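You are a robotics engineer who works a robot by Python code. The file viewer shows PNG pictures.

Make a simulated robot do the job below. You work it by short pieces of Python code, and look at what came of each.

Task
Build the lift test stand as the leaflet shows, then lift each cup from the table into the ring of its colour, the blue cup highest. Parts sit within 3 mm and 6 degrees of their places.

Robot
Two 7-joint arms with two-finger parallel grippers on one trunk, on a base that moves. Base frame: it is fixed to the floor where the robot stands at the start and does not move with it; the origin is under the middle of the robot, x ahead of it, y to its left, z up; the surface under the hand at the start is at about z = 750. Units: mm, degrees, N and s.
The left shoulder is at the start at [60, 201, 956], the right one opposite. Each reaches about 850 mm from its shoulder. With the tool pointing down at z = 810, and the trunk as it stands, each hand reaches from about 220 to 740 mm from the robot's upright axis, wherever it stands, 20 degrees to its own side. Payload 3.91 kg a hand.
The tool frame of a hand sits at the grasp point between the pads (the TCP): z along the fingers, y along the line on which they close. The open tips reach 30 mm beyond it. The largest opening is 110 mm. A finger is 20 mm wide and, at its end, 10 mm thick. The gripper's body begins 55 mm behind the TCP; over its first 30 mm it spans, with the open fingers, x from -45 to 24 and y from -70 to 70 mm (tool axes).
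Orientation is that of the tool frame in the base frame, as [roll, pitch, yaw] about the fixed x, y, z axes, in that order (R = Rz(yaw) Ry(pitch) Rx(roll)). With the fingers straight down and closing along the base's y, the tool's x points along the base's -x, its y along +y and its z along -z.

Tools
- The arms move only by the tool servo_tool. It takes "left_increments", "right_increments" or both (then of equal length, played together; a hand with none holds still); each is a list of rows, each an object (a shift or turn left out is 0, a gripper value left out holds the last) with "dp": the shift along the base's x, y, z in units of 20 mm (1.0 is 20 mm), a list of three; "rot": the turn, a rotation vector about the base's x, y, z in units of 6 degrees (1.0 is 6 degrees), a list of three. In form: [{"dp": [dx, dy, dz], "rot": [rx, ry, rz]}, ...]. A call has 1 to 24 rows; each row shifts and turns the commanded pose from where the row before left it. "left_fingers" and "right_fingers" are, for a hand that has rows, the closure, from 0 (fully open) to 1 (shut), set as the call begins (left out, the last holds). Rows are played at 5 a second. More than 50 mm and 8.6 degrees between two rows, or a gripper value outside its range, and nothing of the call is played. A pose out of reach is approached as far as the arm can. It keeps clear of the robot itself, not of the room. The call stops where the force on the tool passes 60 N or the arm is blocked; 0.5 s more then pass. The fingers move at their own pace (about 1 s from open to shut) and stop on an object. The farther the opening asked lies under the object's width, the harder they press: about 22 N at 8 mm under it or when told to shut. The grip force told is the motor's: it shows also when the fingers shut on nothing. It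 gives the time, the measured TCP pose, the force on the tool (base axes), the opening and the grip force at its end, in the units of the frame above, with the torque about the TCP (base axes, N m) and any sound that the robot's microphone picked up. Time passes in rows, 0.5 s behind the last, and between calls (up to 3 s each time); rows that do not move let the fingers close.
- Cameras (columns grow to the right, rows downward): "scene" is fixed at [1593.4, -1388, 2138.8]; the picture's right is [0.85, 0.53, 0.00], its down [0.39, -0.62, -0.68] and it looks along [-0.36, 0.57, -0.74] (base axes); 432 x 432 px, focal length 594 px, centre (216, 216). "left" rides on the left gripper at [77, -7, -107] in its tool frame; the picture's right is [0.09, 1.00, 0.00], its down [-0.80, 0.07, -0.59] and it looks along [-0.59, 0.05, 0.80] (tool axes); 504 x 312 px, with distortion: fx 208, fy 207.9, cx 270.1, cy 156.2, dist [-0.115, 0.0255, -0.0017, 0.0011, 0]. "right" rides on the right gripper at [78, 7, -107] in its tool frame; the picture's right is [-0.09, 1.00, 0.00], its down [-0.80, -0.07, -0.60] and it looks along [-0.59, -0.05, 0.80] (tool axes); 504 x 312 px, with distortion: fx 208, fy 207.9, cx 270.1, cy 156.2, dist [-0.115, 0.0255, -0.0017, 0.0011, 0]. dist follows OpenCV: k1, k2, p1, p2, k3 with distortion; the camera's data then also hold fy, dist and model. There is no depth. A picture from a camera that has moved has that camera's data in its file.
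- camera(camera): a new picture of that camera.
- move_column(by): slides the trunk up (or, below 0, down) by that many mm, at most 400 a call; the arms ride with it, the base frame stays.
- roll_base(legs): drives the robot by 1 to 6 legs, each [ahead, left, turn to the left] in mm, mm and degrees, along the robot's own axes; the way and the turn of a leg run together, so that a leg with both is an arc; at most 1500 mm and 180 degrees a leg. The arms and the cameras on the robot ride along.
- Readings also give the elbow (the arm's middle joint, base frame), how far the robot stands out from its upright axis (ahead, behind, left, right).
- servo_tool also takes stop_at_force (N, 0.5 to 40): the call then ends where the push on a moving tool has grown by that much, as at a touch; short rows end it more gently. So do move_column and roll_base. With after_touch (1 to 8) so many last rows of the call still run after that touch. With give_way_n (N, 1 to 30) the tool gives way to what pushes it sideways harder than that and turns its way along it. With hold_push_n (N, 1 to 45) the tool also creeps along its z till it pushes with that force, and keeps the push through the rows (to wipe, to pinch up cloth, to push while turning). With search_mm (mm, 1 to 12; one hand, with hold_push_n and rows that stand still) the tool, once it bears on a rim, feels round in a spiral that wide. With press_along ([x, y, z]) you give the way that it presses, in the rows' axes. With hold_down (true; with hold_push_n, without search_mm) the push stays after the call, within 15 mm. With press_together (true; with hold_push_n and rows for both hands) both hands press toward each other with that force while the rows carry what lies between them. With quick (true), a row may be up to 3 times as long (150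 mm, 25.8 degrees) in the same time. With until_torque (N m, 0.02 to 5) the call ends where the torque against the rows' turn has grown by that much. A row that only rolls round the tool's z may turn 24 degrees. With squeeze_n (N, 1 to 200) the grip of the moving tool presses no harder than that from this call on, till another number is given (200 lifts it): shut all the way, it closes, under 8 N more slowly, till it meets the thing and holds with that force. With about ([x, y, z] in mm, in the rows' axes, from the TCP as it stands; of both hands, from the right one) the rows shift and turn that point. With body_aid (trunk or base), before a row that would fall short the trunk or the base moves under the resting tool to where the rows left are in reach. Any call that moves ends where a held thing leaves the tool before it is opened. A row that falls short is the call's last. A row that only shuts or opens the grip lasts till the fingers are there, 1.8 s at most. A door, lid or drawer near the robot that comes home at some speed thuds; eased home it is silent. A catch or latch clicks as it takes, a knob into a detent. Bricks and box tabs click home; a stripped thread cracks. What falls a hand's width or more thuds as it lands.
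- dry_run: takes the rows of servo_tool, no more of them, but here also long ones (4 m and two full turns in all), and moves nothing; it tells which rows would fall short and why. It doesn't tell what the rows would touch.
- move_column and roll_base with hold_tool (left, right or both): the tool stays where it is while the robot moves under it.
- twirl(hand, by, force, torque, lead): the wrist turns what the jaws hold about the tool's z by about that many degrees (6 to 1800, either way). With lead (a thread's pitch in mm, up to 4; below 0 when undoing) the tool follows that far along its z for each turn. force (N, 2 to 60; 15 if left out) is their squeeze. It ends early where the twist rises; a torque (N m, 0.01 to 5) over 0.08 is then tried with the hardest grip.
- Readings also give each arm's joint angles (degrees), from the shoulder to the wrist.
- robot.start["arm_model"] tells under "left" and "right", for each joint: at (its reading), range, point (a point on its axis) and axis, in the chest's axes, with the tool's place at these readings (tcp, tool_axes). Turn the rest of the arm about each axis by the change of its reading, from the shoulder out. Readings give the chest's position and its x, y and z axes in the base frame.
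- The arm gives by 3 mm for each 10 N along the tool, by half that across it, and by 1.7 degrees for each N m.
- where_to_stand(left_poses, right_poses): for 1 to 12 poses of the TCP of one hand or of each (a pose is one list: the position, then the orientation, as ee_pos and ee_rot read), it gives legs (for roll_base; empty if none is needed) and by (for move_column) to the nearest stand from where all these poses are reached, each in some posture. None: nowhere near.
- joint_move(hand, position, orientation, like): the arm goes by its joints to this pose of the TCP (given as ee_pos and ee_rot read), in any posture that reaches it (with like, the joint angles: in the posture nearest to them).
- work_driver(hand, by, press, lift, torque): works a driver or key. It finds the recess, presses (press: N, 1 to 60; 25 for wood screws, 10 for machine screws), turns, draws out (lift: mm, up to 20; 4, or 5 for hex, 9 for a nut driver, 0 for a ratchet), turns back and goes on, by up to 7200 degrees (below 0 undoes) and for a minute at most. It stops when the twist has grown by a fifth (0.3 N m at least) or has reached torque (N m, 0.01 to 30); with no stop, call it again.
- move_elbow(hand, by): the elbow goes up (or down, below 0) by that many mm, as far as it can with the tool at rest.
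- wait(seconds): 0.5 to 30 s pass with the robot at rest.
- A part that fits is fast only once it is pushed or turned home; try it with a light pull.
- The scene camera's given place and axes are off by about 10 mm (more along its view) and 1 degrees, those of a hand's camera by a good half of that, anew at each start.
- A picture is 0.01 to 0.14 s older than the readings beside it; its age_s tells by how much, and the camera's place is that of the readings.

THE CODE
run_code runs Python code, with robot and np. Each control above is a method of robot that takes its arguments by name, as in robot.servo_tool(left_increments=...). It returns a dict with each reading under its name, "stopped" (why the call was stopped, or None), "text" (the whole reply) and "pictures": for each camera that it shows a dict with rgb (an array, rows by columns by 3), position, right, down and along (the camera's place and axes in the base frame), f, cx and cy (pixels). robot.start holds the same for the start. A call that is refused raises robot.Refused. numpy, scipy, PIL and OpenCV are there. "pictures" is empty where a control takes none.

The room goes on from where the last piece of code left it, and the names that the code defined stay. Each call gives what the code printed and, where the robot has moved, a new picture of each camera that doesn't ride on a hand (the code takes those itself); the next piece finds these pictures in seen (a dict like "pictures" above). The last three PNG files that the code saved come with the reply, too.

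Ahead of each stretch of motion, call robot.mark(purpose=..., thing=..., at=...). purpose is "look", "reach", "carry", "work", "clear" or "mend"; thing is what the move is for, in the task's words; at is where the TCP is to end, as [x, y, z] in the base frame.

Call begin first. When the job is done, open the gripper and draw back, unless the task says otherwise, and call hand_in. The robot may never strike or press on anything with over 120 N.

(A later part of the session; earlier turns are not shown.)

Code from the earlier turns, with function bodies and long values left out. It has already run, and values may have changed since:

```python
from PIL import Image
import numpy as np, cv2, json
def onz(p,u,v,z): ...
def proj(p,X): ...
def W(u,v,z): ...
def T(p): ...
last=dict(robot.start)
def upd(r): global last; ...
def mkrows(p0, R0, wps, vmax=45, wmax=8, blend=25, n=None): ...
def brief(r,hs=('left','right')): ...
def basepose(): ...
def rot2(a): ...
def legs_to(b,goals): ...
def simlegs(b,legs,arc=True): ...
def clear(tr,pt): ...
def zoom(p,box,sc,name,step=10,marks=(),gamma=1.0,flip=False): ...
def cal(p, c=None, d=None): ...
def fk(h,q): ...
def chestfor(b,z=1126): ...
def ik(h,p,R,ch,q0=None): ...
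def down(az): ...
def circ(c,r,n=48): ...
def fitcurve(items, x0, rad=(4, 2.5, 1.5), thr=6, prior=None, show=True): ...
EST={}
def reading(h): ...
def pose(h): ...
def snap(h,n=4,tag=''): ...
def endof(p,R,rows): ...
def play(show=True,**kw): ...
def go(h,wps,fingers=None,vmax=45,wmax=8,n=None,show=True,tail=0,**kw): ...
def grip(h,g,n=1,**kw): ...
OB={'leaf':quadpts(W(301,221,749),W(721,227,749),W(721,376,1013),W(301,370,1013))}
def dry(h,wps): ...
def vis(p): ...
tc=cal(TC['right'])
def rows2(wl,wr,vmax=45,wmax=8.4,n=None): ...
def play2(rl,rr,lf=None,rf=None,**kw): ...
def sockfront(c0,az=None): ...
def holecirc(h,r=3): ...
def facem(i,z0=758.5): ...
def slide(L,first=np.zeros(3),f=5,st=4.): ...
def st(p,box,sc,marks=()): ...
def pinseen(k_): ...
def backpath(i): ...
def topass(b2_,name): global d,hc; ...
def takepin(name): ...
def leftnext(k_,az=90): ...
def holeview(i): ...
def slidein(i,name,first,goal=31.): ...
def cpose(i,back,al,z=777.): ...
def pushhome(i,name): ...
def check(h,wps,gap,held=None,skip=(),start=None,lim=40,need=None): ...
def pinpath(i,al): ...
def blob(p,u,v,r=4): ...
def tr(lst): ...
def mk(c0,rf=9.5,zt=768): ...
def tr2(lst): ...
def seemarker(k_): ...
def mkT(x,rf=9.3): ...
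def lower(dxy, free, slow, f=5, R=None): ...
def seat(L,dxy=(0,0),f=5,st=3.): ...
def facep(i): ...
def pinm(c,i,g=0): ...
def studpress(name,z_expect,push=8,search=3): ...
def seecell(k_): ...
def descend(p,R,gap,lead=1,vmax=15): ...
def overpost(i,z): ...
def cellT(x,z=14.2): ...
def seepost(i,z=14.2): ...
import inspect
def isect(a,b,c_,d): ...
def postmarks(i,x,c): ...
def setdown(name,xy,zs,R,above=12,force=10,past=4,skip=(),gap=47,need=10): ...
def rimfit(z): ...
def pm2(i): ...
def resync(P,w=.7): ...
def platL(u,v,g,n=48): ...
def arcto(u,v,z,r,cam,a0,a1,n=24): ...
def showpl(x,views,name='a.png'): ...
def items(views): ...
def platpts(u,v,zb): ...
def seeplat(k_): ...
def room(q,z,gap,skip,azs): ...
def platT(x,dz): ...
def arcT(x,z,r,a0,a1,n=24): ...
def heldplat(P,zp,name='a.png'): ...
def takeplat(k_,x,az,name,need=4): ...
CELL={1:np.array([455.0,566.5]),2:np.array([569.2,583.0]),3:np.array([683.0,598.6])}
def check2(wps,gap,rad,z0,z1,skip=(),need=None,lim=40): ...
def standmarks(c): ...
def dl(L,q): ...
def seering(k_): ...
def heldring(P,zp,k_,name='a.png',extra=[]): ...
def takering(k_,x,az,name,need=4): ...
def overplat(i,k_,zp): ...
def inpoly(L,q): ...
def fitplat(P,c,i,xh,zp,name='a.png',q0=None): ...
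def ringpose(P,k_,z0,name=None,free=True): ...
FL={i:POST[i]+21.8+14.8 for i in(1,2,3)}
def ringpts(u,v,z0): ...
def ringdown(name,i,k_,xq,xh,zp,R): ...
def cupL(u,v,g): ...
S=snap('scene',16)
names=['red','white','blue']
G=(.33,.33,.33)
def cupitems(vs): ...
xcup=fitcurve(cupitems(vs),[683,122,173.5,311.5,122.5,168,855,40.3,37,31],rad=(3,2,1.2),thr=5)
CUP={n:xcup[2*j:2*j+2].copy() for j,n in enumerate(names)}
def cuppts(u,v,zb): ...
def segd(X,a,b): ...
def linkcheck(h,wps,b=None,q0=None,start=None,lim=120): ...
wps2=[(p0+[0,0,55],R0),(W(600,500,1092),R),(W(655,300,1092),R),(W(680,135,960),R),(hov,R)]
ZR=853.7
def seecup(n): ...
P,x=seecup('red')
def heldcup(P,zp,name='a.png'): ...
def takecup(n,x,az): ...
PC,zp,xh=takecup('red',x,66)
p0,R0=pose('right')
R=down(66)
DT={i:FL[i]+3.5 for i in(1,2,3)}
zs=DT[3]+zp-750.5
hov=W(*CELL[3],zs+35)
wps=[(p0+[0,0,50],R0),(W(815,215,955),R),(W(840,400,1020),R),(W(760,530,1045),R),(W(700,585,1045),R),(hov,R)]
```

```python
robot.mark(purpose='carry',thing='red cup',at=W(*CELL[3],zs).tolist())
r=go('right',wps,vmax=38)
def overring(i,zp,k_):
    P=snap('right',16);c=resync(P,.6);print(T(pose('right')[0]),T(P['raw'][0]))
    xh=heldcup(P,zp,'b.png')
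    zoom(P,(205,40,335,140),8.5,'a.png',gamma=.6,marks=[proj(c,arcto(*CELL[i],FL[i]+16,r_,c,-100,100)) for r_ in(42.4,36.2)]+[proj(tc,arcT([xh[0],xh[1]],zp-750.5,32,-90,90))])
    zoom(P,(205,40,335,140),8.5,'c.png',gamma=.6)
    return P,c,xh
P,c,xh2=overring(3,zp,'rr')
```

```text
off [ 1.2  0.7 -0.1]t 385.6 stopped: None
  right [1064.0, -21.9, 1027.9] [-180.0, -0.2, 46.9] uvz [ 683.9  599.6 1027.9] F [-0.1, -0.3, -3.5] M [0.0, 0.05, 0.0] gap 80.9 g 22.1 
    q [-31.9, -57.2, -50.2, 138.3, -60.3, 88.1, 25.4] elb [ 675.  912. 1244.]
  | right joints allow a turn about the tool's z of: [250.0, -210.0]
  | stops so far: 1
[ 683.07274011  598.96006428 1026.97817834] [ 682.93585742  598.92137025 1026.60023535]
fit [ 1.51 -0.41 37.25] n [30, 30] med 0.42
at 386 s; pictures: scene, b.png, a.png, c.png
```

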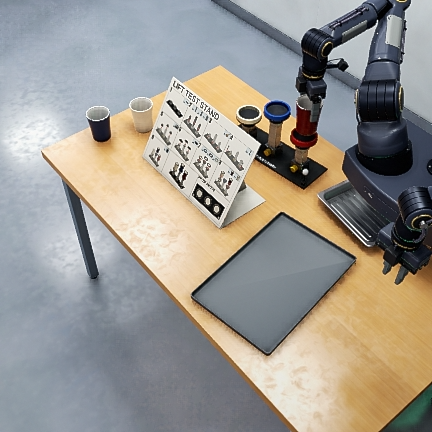

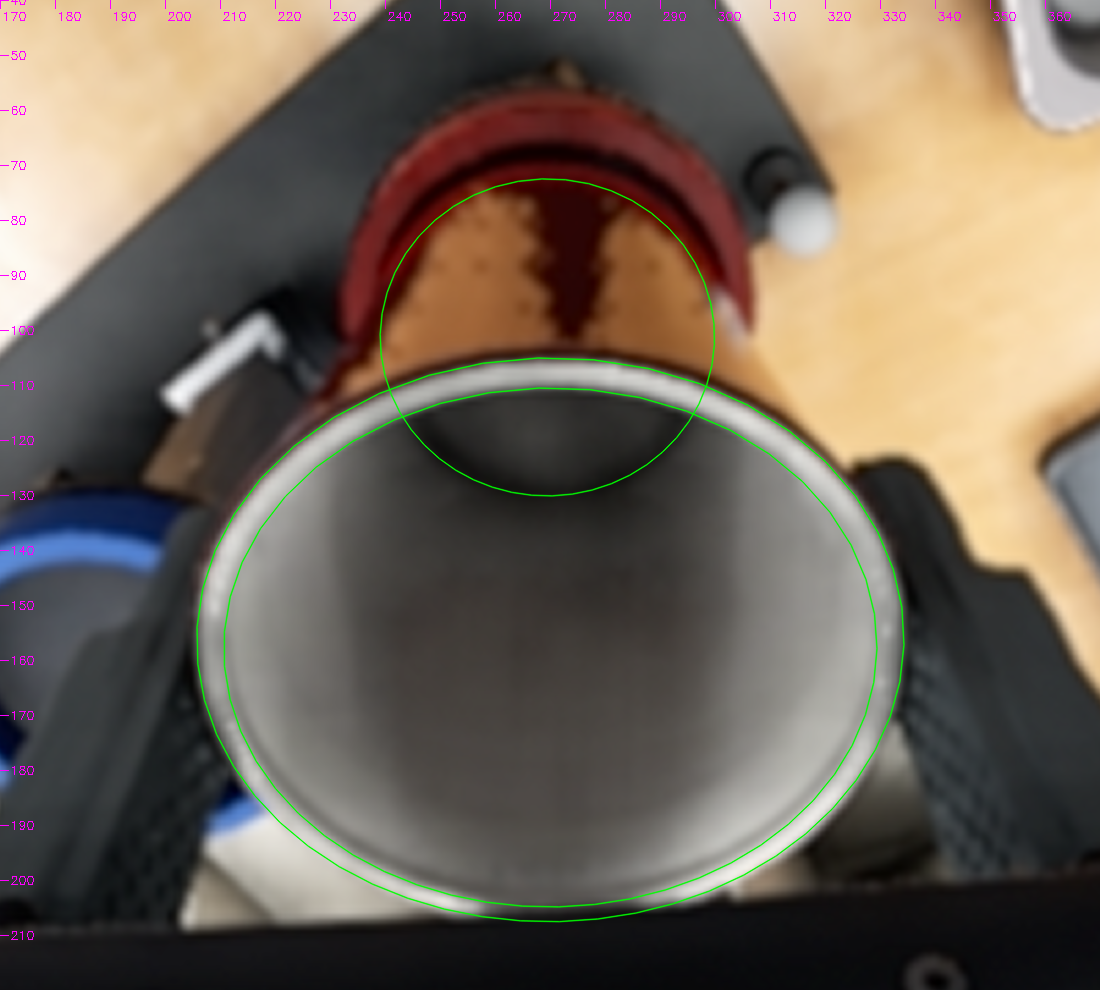

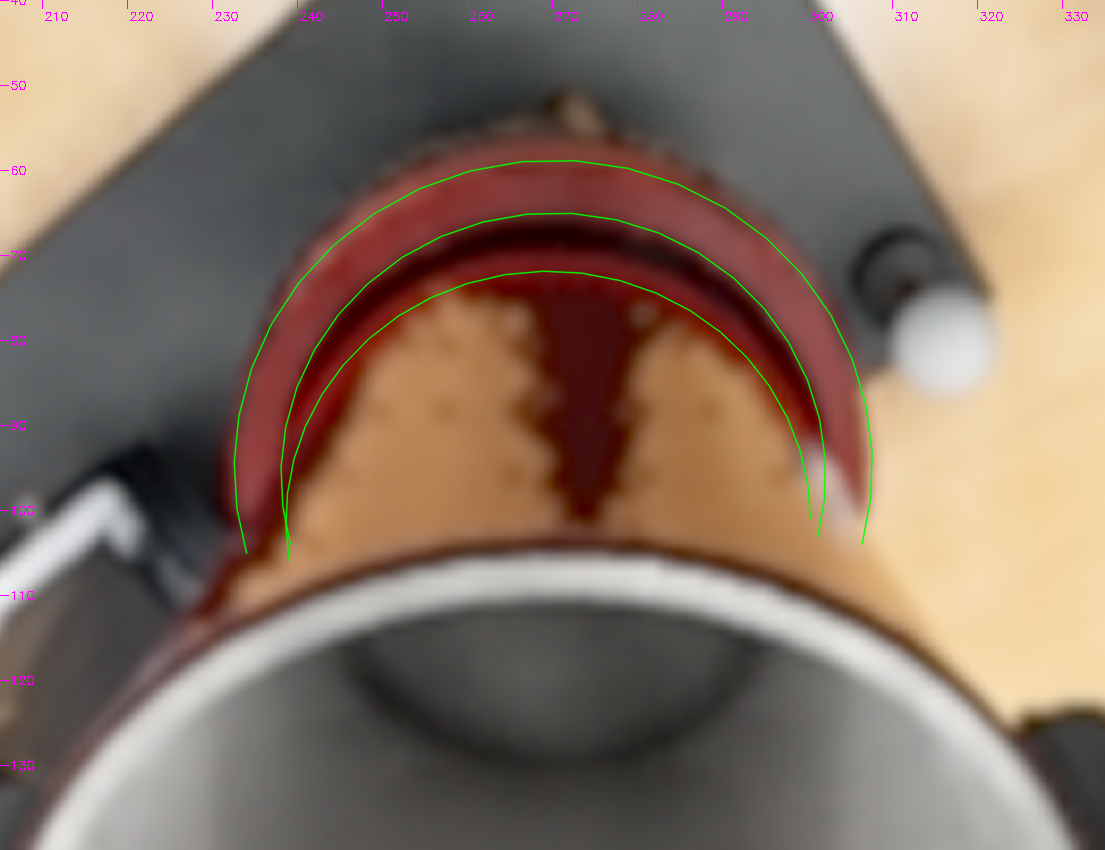

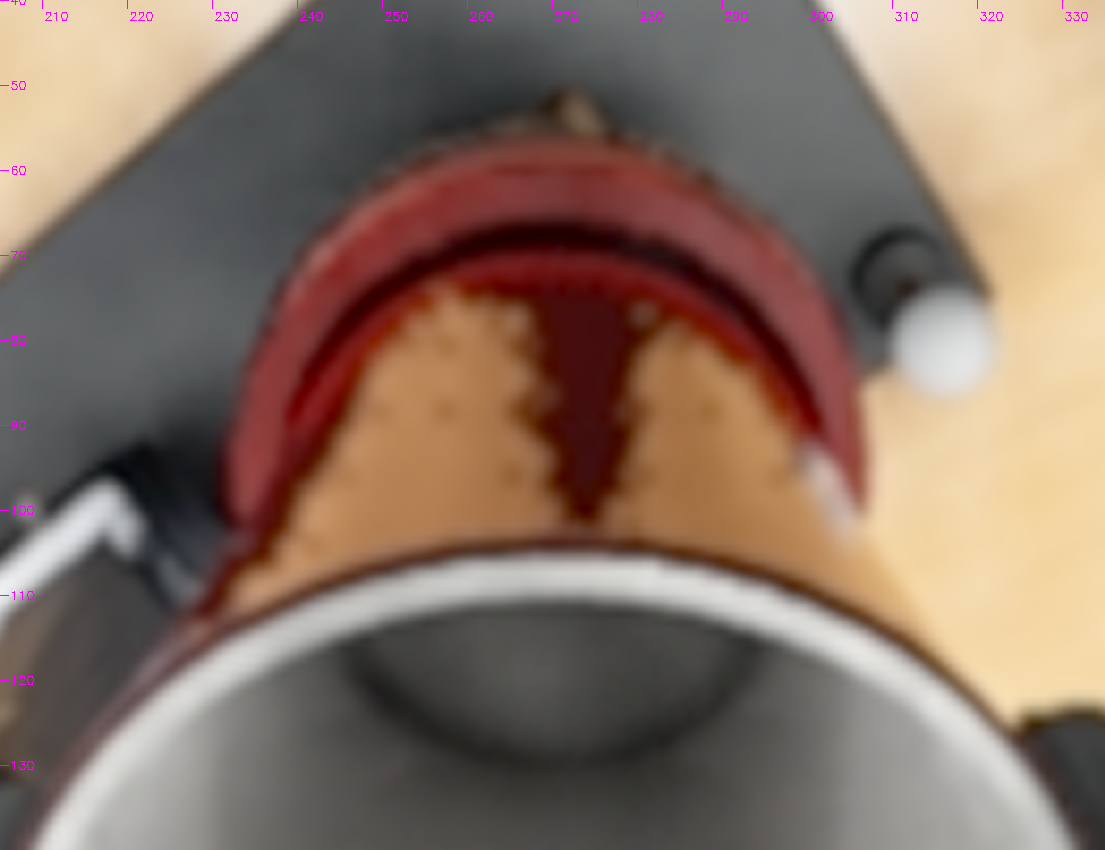

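```python
def footring(P,c,i,zp,chf,chr_,x0,polf=1,name='a.png'):
    zf=zp-751.5
    xf=fitcurve([(P,tc,(lambda x:[arcT(x,zf,x[2],-62,62,30)]),polf,chf,None)],x0,rad=(1.5,1.2),thr=3,prior=[9,9,.5])
    xr=fitcurve([(P,c,(lambda x:[arcto(x[0],x[1],FL[i]+16,36.2,c,-62,62,30)]),-1,chr_,None)],CELL[i],rad=(2,1.2),thr=3)
    zoom(P,(205,40,335,140),8.5,name,gamma=.6,marks=[proj(c,arcto(*xr,FL[i]+16,r_,c,-100,100)) for r_ in(42.4,36.2)]+[proj(tc,arcT(xf,zf,xf[2],-90,90))])
    p,R=pose('right');f=T(p+R.apply([xf[0],xf[1],zf]));print('foot',f.round(1),'ring',xr.round(1),'model',CELL[i]);return xf,xr
xf,xr=footring(P,c,3,zp,(1,0,0),(1,0,0),[2.5,-.4,33.2])
ims=[zoom(p,(225,55,315,140),8,None,gamma=.6) for p in (PC,P)]
Image.fromarray(np.hstack(ims)).save('b.png')
```

```text
fit [ 3.2   0.08 32.64] n [29] med 0.06
fit [682.82 598.35] n [30] med 0.18
foot [684.6 602.3 929.6] ring [682.8 598.3] model [683.  598.6]
at 386 s; pictures: a.png, b.png
```

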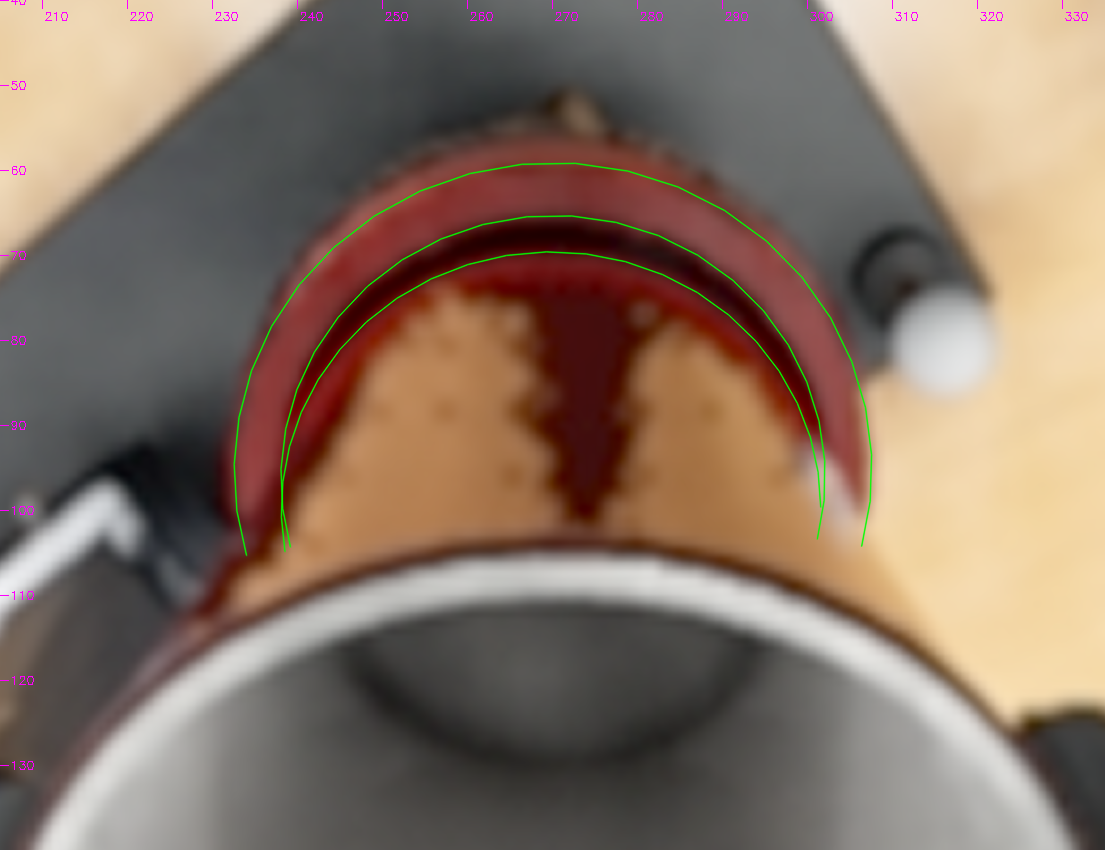

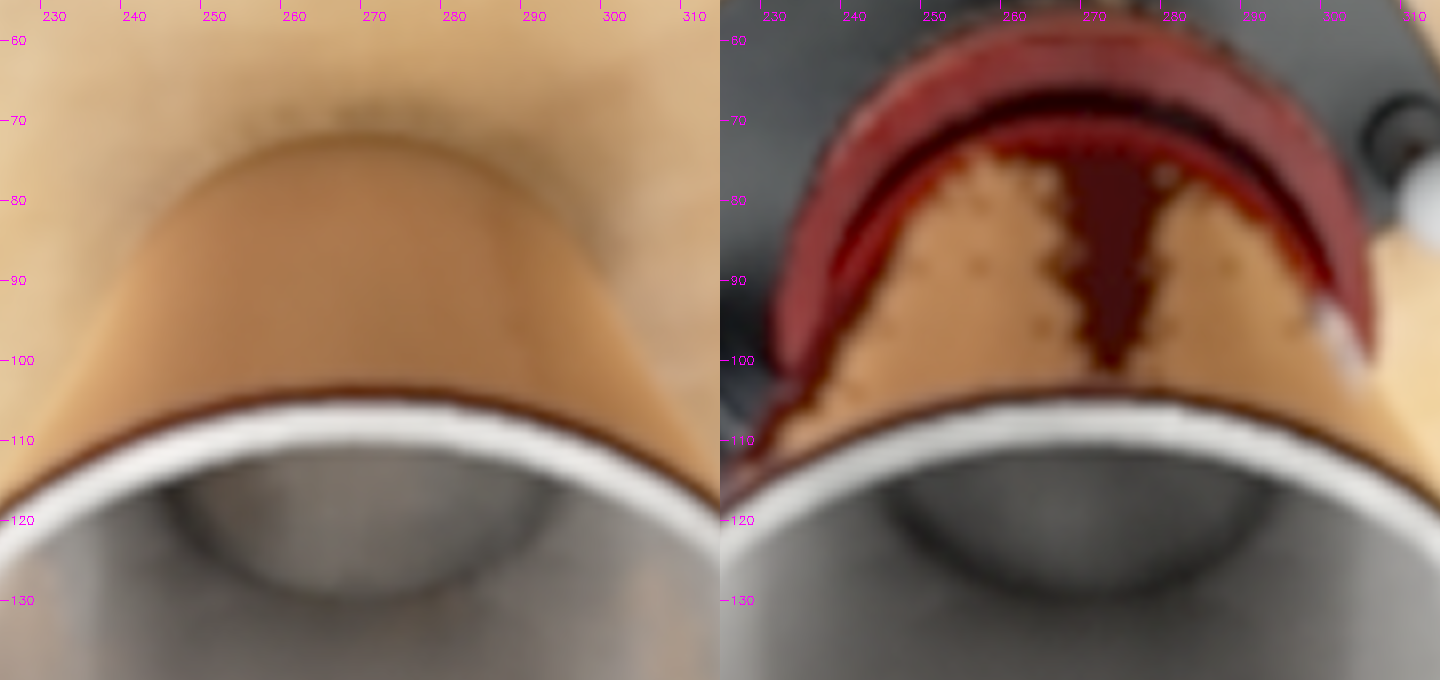

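```python
def cupdown(n,i,xr,xf,zp,R):
    zs=DT[i]+zp-750.5
    p1=W(xr[0],xr[1],zs+17)-R.apply([xf[0],xf[1],0])
    check2([(p1,R),(p1-[0,0,19],R)],82,41.5,-6,99,skip=('plat%d'%i,'cell%d'%i,'post%d'%i,'ring%d'%i),need=15,lim=30)
    robot.mark(purpose='carry',thing=n+' cup',at=(p1-[0,0,17]).tolist())
    r_=go('right',[(p1,R)],vmax=10);assert not r_['stopped']
    r_=play(right_increments=[{'dp':[0,0,-3.6/20]}]*6,stop_at_force=6)
    P=snap('right',16);c=resync(P,.4);print('z',r_['right_ee_pos'][2],pose('right')[0][2].round(1),P['raw'][0][2].round(1),'expected',round(zs,1))
    heldcup(P,zp,'b.png');zoom(P,(205,40,335,140),8.5,'a.png',gamma=.6);return r_,P
r,PS=cupdown('red',3,xr,[2.7,0],zp,down(66))
```

```text
clearance {('ring2', 'fing'): (28, [682.0, 596.0, 991.0])}
held {'plat2': (28, [682.0, 596.0, 1008.0]), 'ring2': (29, [682.0, 596.0, 1008.0])}
  off [0.6 0.2 1.4]t 386.8 stopped: None
  right [1061.3, -24.5, 1011.4] [-179.8, 0.1, 46.5] uvz [ 682.3  596.3 1011.4] F [0.0, 0.1, -2.5] M [-0.01, 0.01, -0.02] gap 80.9 g 22.1 
    q [-33.4, -57.5, -54.3, 139.3, -63.8, 85.8, 26.8] elb [ 670.  906. 1240.]
  | right joints allow a turn about the tool's z of: [240.0, -210.0]
  | stops so far: 1
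  off [-0.7 -0.3  8.3]t 388.5 stopped: stopped in row 6 (right hand): the force on the tool changed by as much as was asked; the commanded pose now lies on the row's line, as far along as the tool got
  right [1060.1, -24.9, 997.0] [-179.8, 0.2, 46.5] uvz [681.3 595.5 997. ] F [0.4, -0.1, -1.1] M [-0.02, 0.02, 0.01] gap 80.9 g 21.6 
    q [-34.7, -58.7, -58.6, 140.4, -67.7, 84.1, 27.7] elb [ 660.  907. 1233.]
  | right joints allow a turn about the tool's z of: [190.0, -210.0]
  | stops so far: 1
  | stopped in row 6 (right hand): the force on the tool changed by as much as was asked; the commanded pose now lies on the row's line, as far along as the tool got
z 997.0 996.6 996.4 expected 993.0
fit [ 1.47 -0.32 37.24] n [25, 30] med 0.38
at 389 s; pictures: scene, b.png, a.png
```

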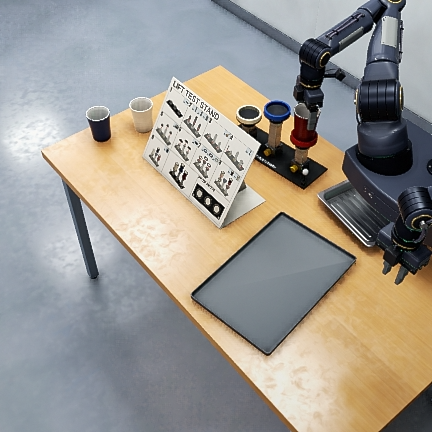

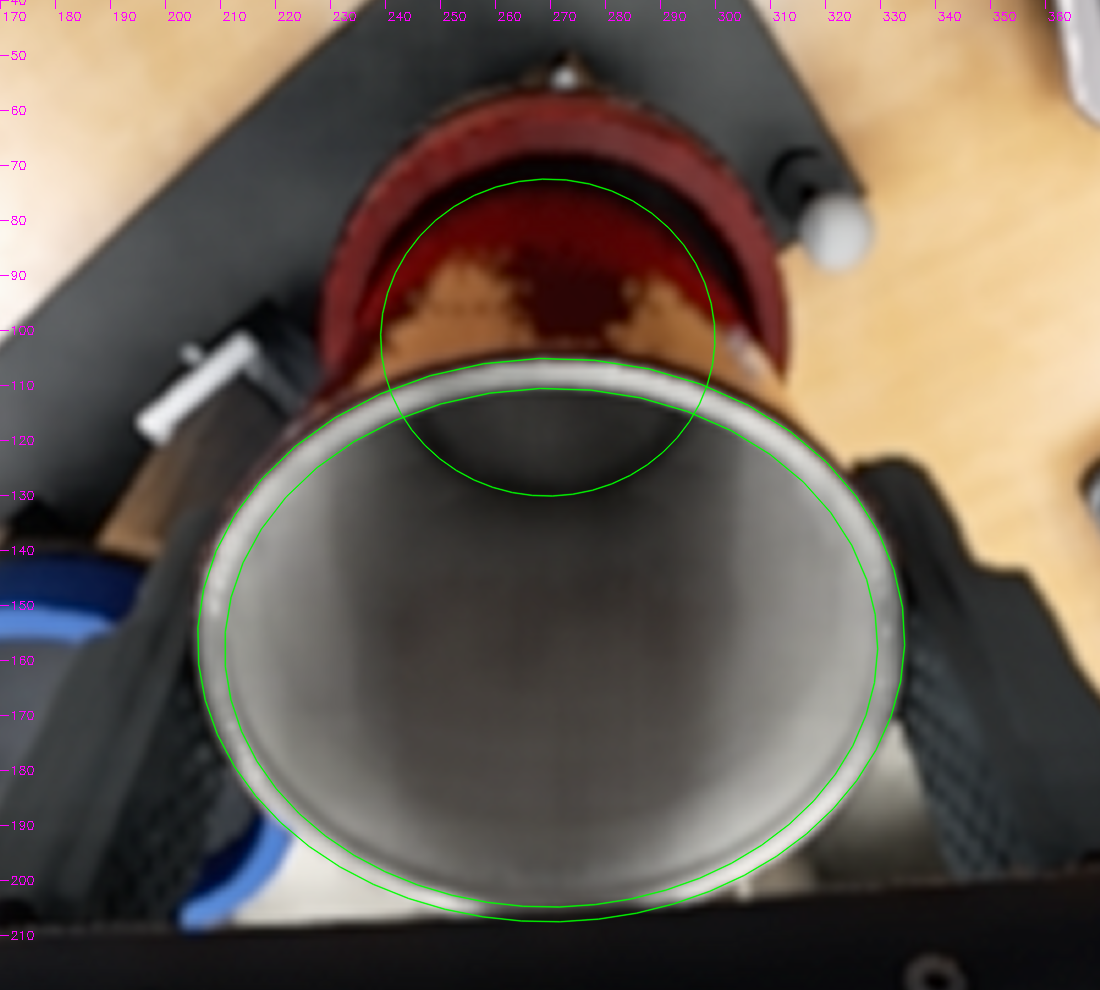

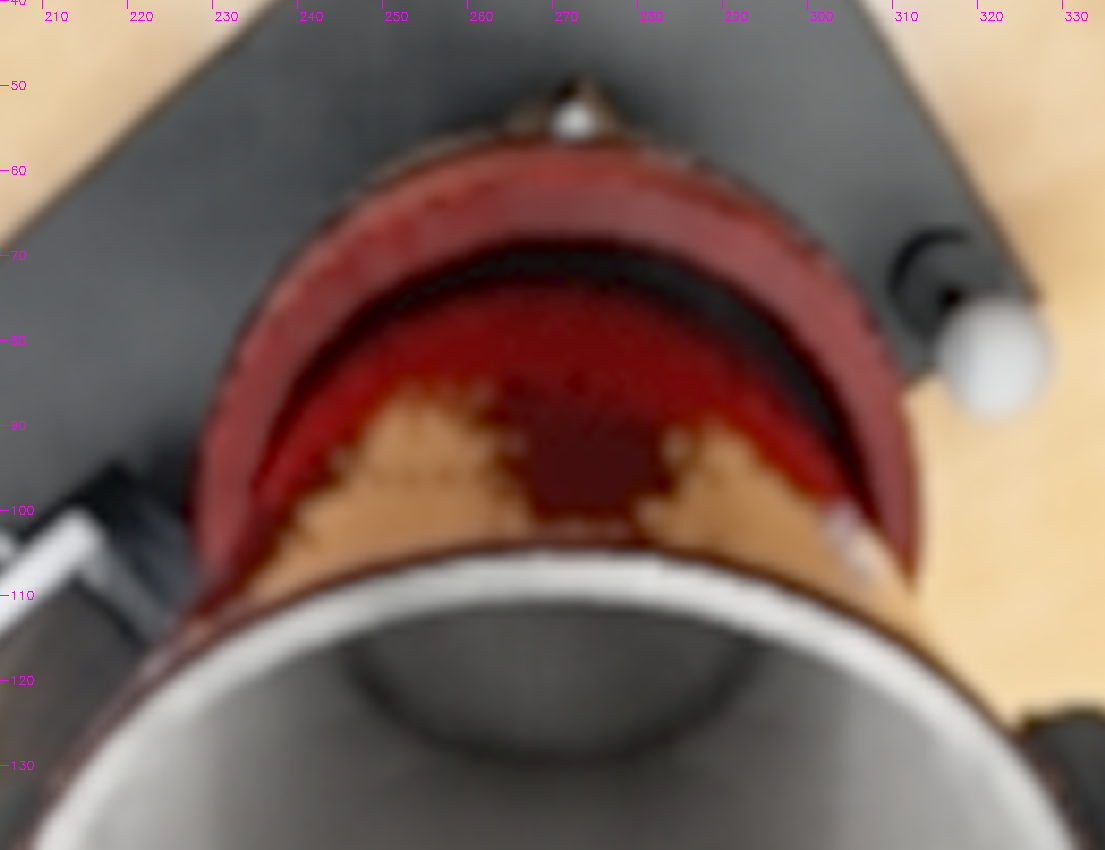

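```python
c=cal(PS)
def ringcentre(P,c,i,ch,xf,zp):
    xr=fitcurve([(P,c,(lambda x:[arcto(x[0],x[1],FL[i]+16,36.2,c,-65,65,30)]),-1,ch,None)],CELL[i],rad=(2.5,1.2),thr=3)
    p,R=pose('right');d=R.inv().apply(W(*xr,FL[i]+16)-p);print('ring in tool',d.round(2),'foot',xf);return xr
xr2=ringcentre(PS,c,3,(1,0,0),[2.2,-.2],zp)
print(robot.start.get('text','')[:0]);print(last['right_force'],last.get('right_mean force'))
# plan the drive
b0=basepose();goal=(410,866,-70)
for mid in((1030,880,-90),):
    lg=legs_to(b0,[mid,goal]);tr_=simlegs(b0,lg);print(lg,tr_[-1])
    def chestclear(tr_,keys):
        out={}
        for k_ in keys:
            X=np.array([T(p) for p in OB[k_]]);X=X[X[:,2]>840]
            if not len(X): continue
            out[k_]=round(min(np.linalg.norm(np.maximum(np.abs((X[:,:2]-b[:2])@rot2(b[2]))-[170,225],0),axis=1).min() for b in tr_))
        return out
    OB['redS']=cuppts(*CELL[3],DT[3]+2)
    print('chest',chestclear(tr_,['redS','ring1','ring2','ring3','leaf']),'legs',clear(tr_,(60,723)),clear(tr_,(1391,750)))
    print(tr_[::6].round())
for nm,p_,az in(('white',(*CUP['white'],849),90),('white',(*CUP['white'],910),90),('blue',(*CUP['blue'],849),80),('blue',(*CUP['blue'],910),80),('s1',(*CELL[1],957),98),('s1',(*CELL[1],1000),98),('s2',(*CELL[2],1037),98),('s2',(*CELL[2],1100),98)):
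    q,e=ik('right',W(*p_),down(az),chestfor(goal));print(nm,q.round(),round(e,2))
```

```text
fit [682.31 597.94] n [30] med 0.09
ring in tool [ 3.54  1.51 89.51] foot [2.2, -0.2]

[0.4, -0.1, -1.1] [0.06, -0.32, 1.06]
[[np.float64(-151.6), np.float64(-51.3), np.float64(0.35)], [np.float64(-94.4), np.float64(-616.1), np.float64(20.0)]] [410.04155788 865.99562647 -69.99772989]
chest {'redS': 70, 'ring1': 70, 'ring2': 73, 'ring3': 68, 'leaf': 227} legs 143 75
[[1081.  728.  -90.]
 [1070.  760.  -90.]
 [1060.  791.  -90.]
 [1049.  822.  -90.]
 [1039.  854.  -90.]
 [1030.  880.  -90.]
 [ 902.  895.  -86.]
 [ 773.  901.  -82.]
 [ 644.  897.  -78.]
 [ 516.  884.  -73.]]
white [ 22.  45. -11.  95. -18.  32.   5.] 0.0
white [ 19.  37. -12.  96. -17.  39.   4.] 0.0
blue [ 28.  63. -10.  49. -10.  58.   3.] 0.0
blue [ 26.  57. -10.  51. -10.  63.   3.] 0.0
s1 [-41.  34. -12. 129. -22.  30.  63.] 0.0
s1 [-37.  26.  -4. 128. -23.  40.  65.] 0.0
s2 [-48.  36.  -2. 108. -16.  52.  70.] 0.0
s2 [-47.  30.   3. 103. -16.  64.  71.] 0.0
at 389 s; pictures: none, as the robot has not moved
```

```python
p0,R0=pose('right')
d=R0.apply([.6,1.5,0])+[0,0,.3]
robot.mark(purpose='carry',thing='red cup',at=(p0+d).tolist())
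r=play(right_increments=[{'dp':(d/20).tolist()}])
p0,R0=pose('right')
robot.mark(purpose='clear',thing='red cup',at=(p0+[0,0,78]).tolist())
grip('right',96)
P=snap('right',16);c=resync(P,.4);PRED=P
xh3=heldcup(P,zp,'b.png');xr3=ringcentre(P,c,3,(1,0,0),xh3,zp);zoom(P,(205,40,335,140),8.5,'a.png',gamma=.6)
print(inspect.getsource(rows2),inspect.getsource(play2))
```

```text
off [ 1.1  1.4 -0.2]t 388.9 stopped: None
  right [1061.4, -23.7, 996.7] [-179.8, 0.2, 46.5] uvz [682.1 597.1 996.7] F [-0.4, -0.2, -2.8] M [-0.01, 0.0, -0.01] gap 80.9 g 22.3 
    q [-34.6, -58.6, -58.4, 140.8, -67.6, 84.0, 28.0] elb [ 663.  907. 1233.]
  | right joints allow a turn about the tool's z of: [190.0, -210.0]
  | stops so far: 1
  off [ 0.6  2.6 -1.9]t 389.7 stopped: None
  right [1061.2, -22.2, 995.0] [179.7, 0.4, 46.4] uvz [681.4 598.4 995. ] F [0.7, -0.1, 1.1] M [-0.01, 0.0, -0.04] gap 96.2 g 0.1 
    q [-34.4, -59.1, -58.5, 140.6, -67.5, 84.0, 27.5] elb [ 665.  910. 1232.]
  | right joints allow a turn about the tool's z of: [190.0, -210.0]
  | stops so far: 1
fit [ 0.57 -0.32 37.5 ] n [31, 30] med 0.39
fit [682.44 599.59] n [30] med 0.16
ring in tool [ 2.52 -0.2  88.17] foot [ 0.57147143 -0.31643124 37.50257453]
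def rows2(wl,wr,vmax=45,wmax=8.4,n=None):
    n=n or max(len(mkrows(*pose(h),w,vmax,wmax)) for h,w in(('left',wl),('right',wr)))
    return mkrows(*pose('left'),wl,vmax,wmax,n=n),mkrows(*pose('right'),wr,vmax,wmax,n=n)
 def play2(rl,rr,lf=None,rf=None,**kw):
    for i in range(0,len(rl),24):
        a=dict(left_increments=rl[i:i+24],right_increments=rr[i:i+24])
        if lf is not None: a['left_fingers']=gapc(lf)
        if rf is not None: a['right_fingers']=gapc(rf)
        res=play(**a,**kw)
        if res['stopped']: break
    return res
at 390 s; pictures: scene, b.png, a.png
```

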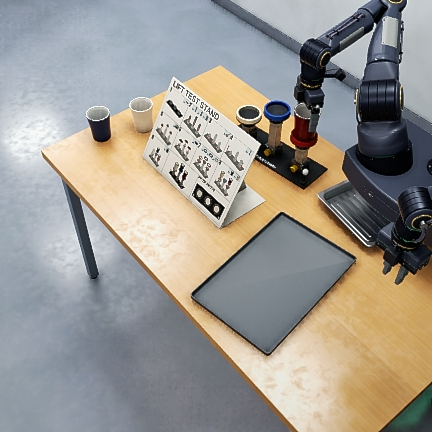

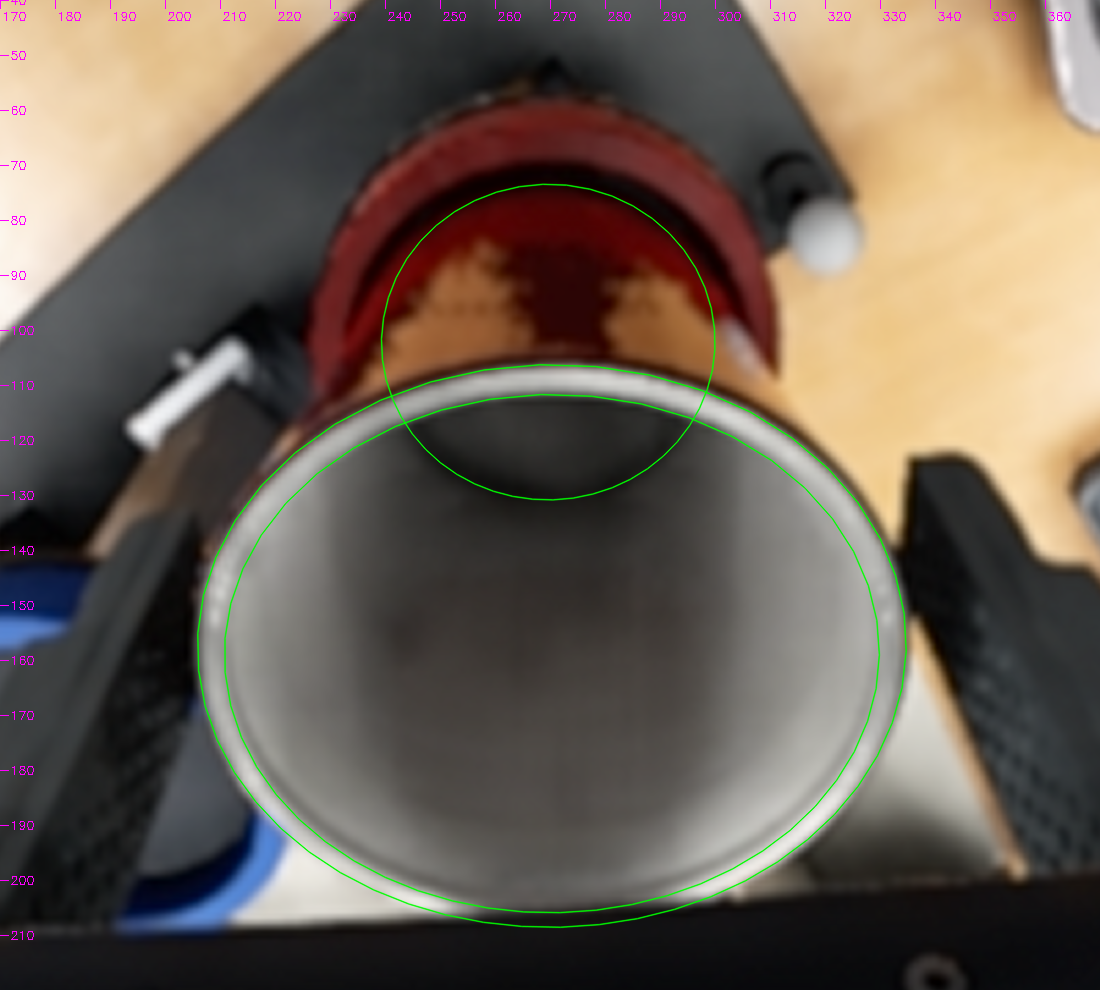

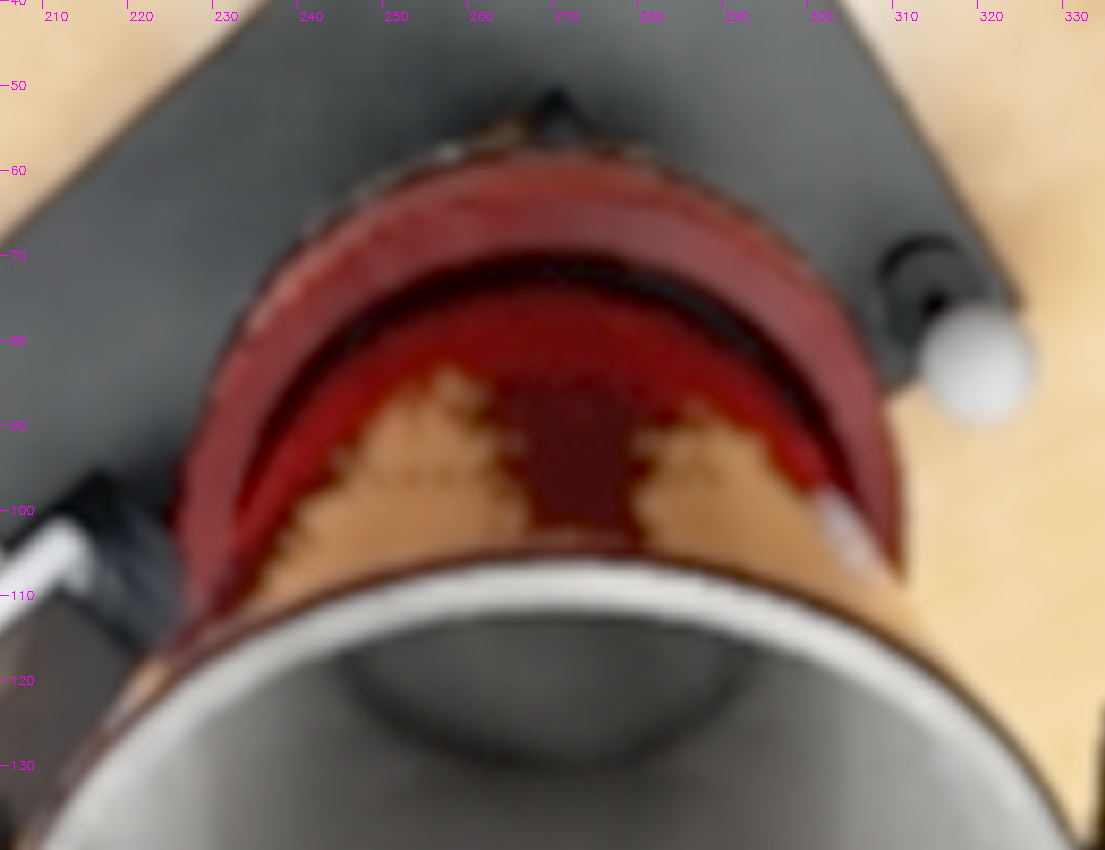

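```python
p0,R0=pose('right');pl,Rl=pose('left');b0=basepose()
wl=[(W(b0[0]+330,b0[1]-300,1130),Rl)];wr=[(p0+[0,0,80],R0)]
rl,rr_=rows2(wl,wr,vmax=40);print(len(rl))
t=robot.dry_run(left_increments=rl,right_increments=rr_)['text'];print(t);assert t.startswith('every row')
check('right',wr,96,skip=('redS',),need=15)
robot.mark(purpose='clear',thing='red cup',at=(p0+[0,0,80]).tolist())
r=play2(rl,rr_);assert not r['stopped']
assert reading('right')[0][2]>1065
P=snap('right',12);PRED2=P;zoom(P,(0,0,504,312),2.5,'b.png',gamma=.7,step=50)
goal=(410,866,-70);b0=basepose()
lg=[[float(a) for a in l] for l in legs_to(b0,[(1030,882,-90),goal])];print(lg)
robot.mark(purpose='reach',thing='white cup',at=W(*CUP['white'],849).tolist())
r=upd(robot.roll_base(legs=lg));print(r['stopped']);brief(r,('left','right'))
for h in('left','right'): EST[h]=reading(h)
print(basepose())
```

```text
7
every row is in reach
clearance {('ring2', 'fing'): (27, [681.0, 598.0, 995.0]), ('plat2', 'fing'): (39, [681.0, 598.0, 995.0])}
  off [-0.5  1.6  0.5]  off [ 0.5 -1.3  0.9]t 392.3 stopped: None
  left [1692.5, -422.9, 1130.5] [179.9, -0.1, 70.5] uvz [1409.8  429.5 1130.5] F [0.6, -0.2, 0.9] M [-0.01, 0.0, -0.01] gap 25.7 g 0.0 
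    q [41.1, -10.3, 25.1, 116.4, -16.2, 68.1, -10.6] elb [1355.  712. 1454.]
  right [1061.5, -24.1, 1076.2] [179.7, 0.4, 46.4] uvz [ 682.3  596.7 1076.2] F [0.0, -0.6, 0.4] M [0.01, 0.0, -0.01] gap 96.2 g 0.0 
    q [-30.7, -55.2, -40.6, 133.2, -52.3, 93.8, 24.9] elb [ 676.  905. 1259.]
  | left joints allow a turn about the tool's z of: [160.0, -250.0]
  | right joints allow a turn about the tool's z of: [250.0, -210.0]
  | stops so far: 1
[[-153.6, -51.3, 0.35], [-92.4, -616.5, 20.0]]
None
t 397.1 stopped: None
  left [1228.6, 26.6, 1131.0] [179.9, -0.1, 90.8] uvz [ 823.2  699.9 1131. ] F [-0.1, 0.4, -0.9] M [0.0, 0.0, -0.01] gap 25.7 g 0.1 
    q [41.0, -10.3, 25.2, 116.4, -16.1, 68.2, -10.5] elb [ 677.  944. 1453.]
  right [502.2, 183.3, 1075.7] [180.0, 0.3, 66.6] uvz [  85.9  607.1 1075.7] F [-0.7, 0.5, -0.6] M [-0.02, -0.03, 0.02] gap 96.2 g 0.1 
    q [-30.6, -55.2, -40.5, 133.3, -52.4, 93.9, 24.9] elb [ -24.  898. 1258.]
  | stops so far: 1
[412.21058637 869.94937352 -70.14772989]
at 397 s; pictures: scene, b.png
```

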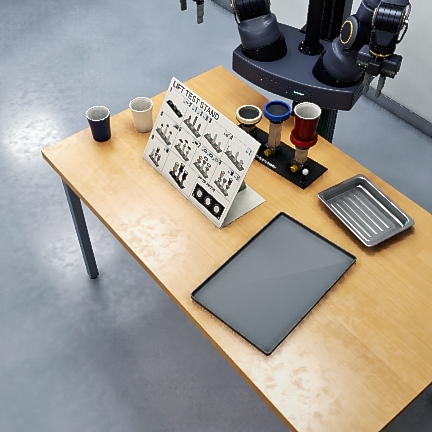

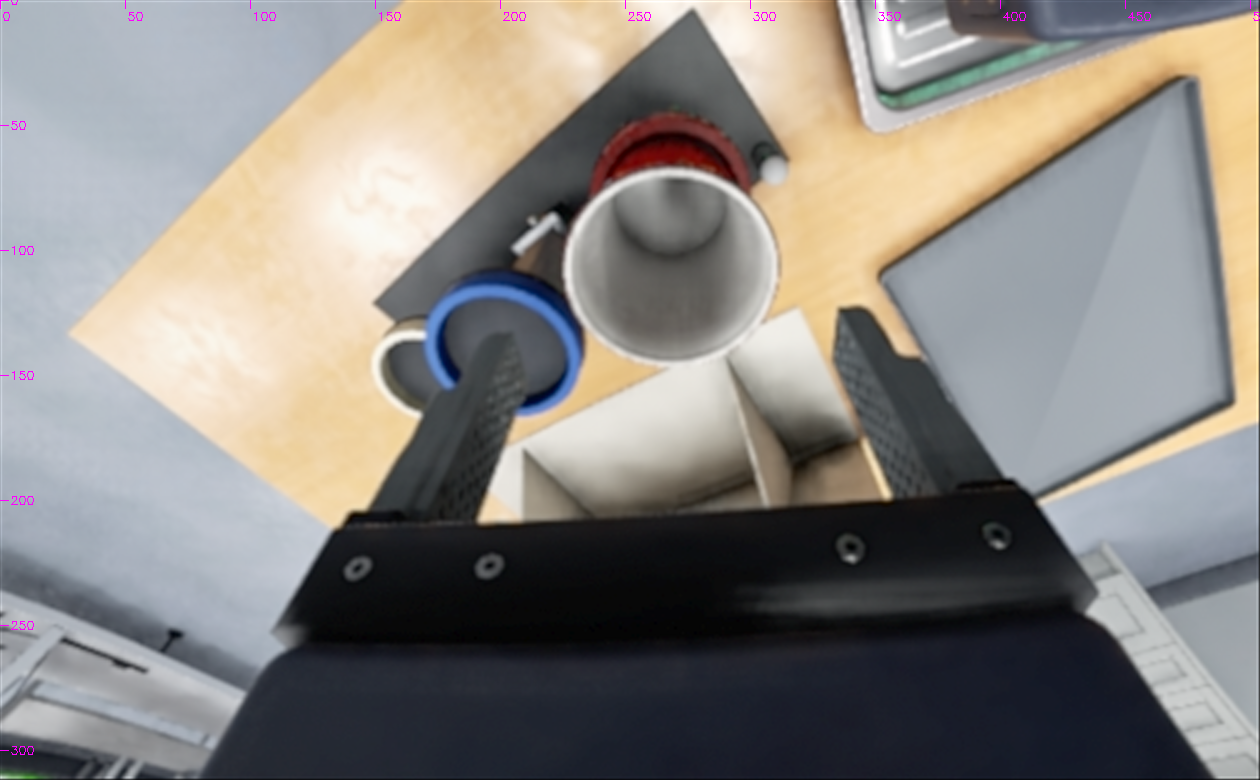

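```python
R=down(112);hov=W(*CUP['white'],910)
wps=[(W(165,345,960),R),(hov,R)]
check('right',wps,96,need=25,lim=70);assert dry('right',wps+[(hov-[0,0,62],R)]);linkcheck('right',wps+[(hov-[0,0,62],R)])
robot.mark(purpose='reach',thing='white cup',at=W(*CUP['white'],849).tolist())
r=go('right',wps)
P,x=seecup('white')
```

```text
clearance {('white', 'fing'): (27, [173.0, 312.0, 910.0]), ('leaf', 'body'): (56, [173.0, 312.0, 910.0]), ('leaf', 'fing'): (63, [173.0, 312.0, 910.0])}
dry: every row is in reach
links {'leaf': (80, [173.0, 312.0, 848.0])} ik err 0.0 elbow min 93 max 133
  off [-1.2 -0.2 -0.4]t 400.2 stopped: None
  right [485.7, -124.3, 909.6] [-180.0, 0.0, 92.8] uvz [172.3 311.4 909.6] F [0.0, -0.9, 0.2] M [0.02, 0.02, 0.01] gap 96.2 g 0.1 
    q [-109.4, -58.7, -110.8, 96.0, -79.0, 75.0, 17.8] elb [ -23.  545. 1198.]
  | right joints allow a turn about the tool's z of: [160.0, -190.0]
  | stops so far: 1
fit [173.12 313.65 855.74] n [48, 43] med 0.19
model [173.3 312. ] tcp [172.  311.6 910. ]
at 400 s; pictures: scene, a.png, b.png
```

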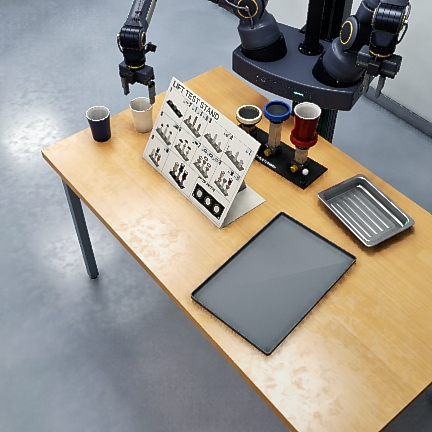

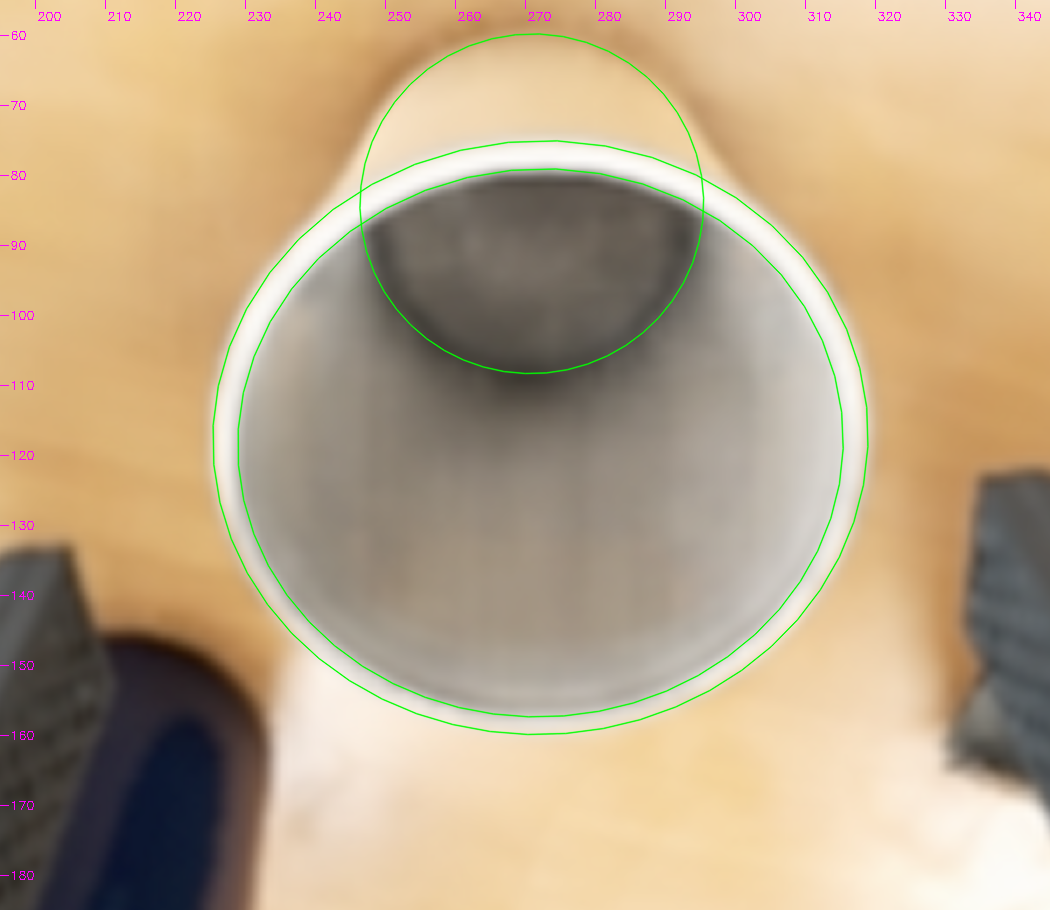

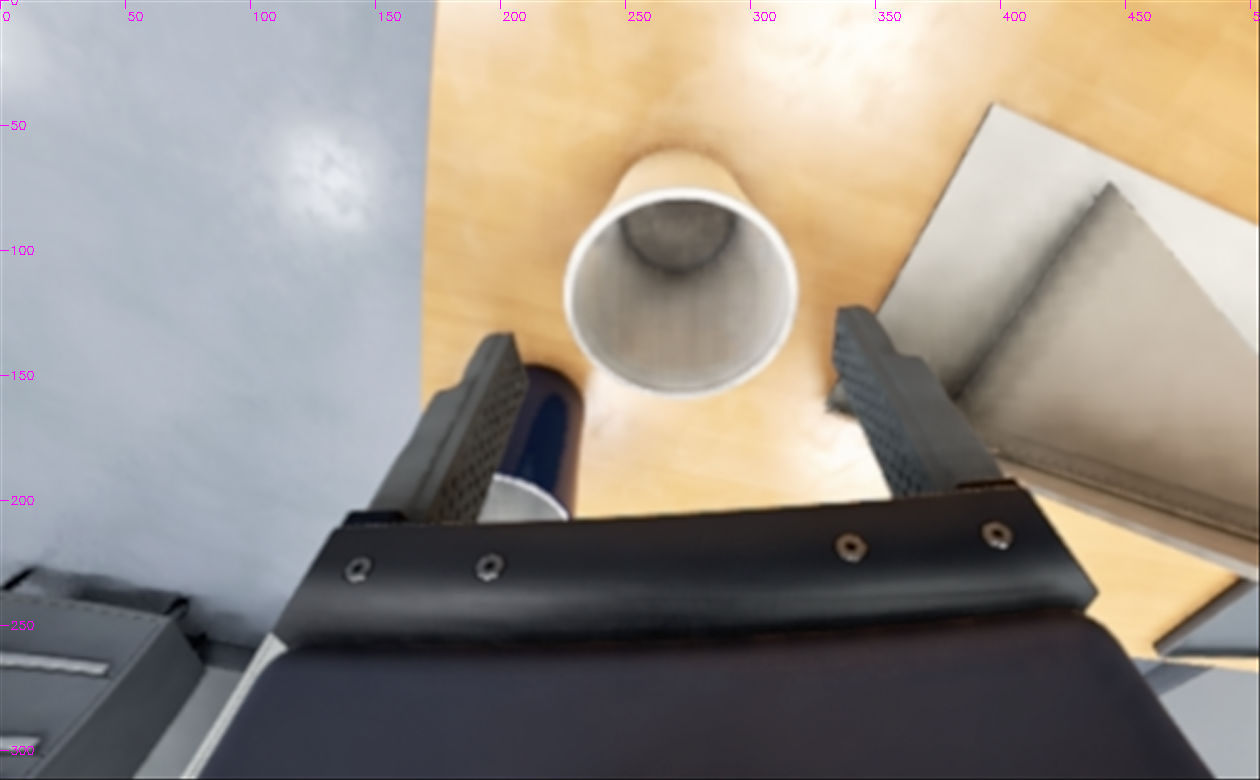

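```python
x=np.array([173.35,313.0])
R0=down(112);R=down(143);g_=W(*x,849)
DT={i:FL[i]+6 for i in(1,2,3)}
zs=DT[1]+849-750.5;hov=W(*CELL[1],zs+35)
def wpath(p0): return [(p0+[0,0,50],R0),(W(185,470,975),down(122)),(W(300,545,1000),down(135)),(W(430,565,1003),R),(hov,R)]
ok=dry('right',[(g_,R0)]+wpath(g_)+[(W(*CELL[1],zs-4),R)]);assert ok
PC,zp,xh=takecup('white',x,112)
p0,R0=pose('right');wps=wpath(p0)
check2(wps,82,41.5,-6,99,skip=('plat1','ring1','cell1'),lim=70);dry('right',wps+[(W(*CELL[1],zs-4),R)]);linkcheck('right',wps)
```

```text
dry: right hand would fall short: row 12, 13, 14, 15 (row 12: joint 1 at its end (1 is at the shoulder); short by 11.0 mm and 1.0 degrees; another posture of the arm reaches the last pose; with body_aid the robot looks for a place from which the rows are in reach)
Traceback (most recent call last):
  File "code152", line 6, in <module>
    ok=dry('right',[(g_,R0)]+wpath(g_)+[(W(*CELL[1],zs-4),R)]);assert ok
                                                                      ^^
AssertionError
at 400 s; pictures: scene
```

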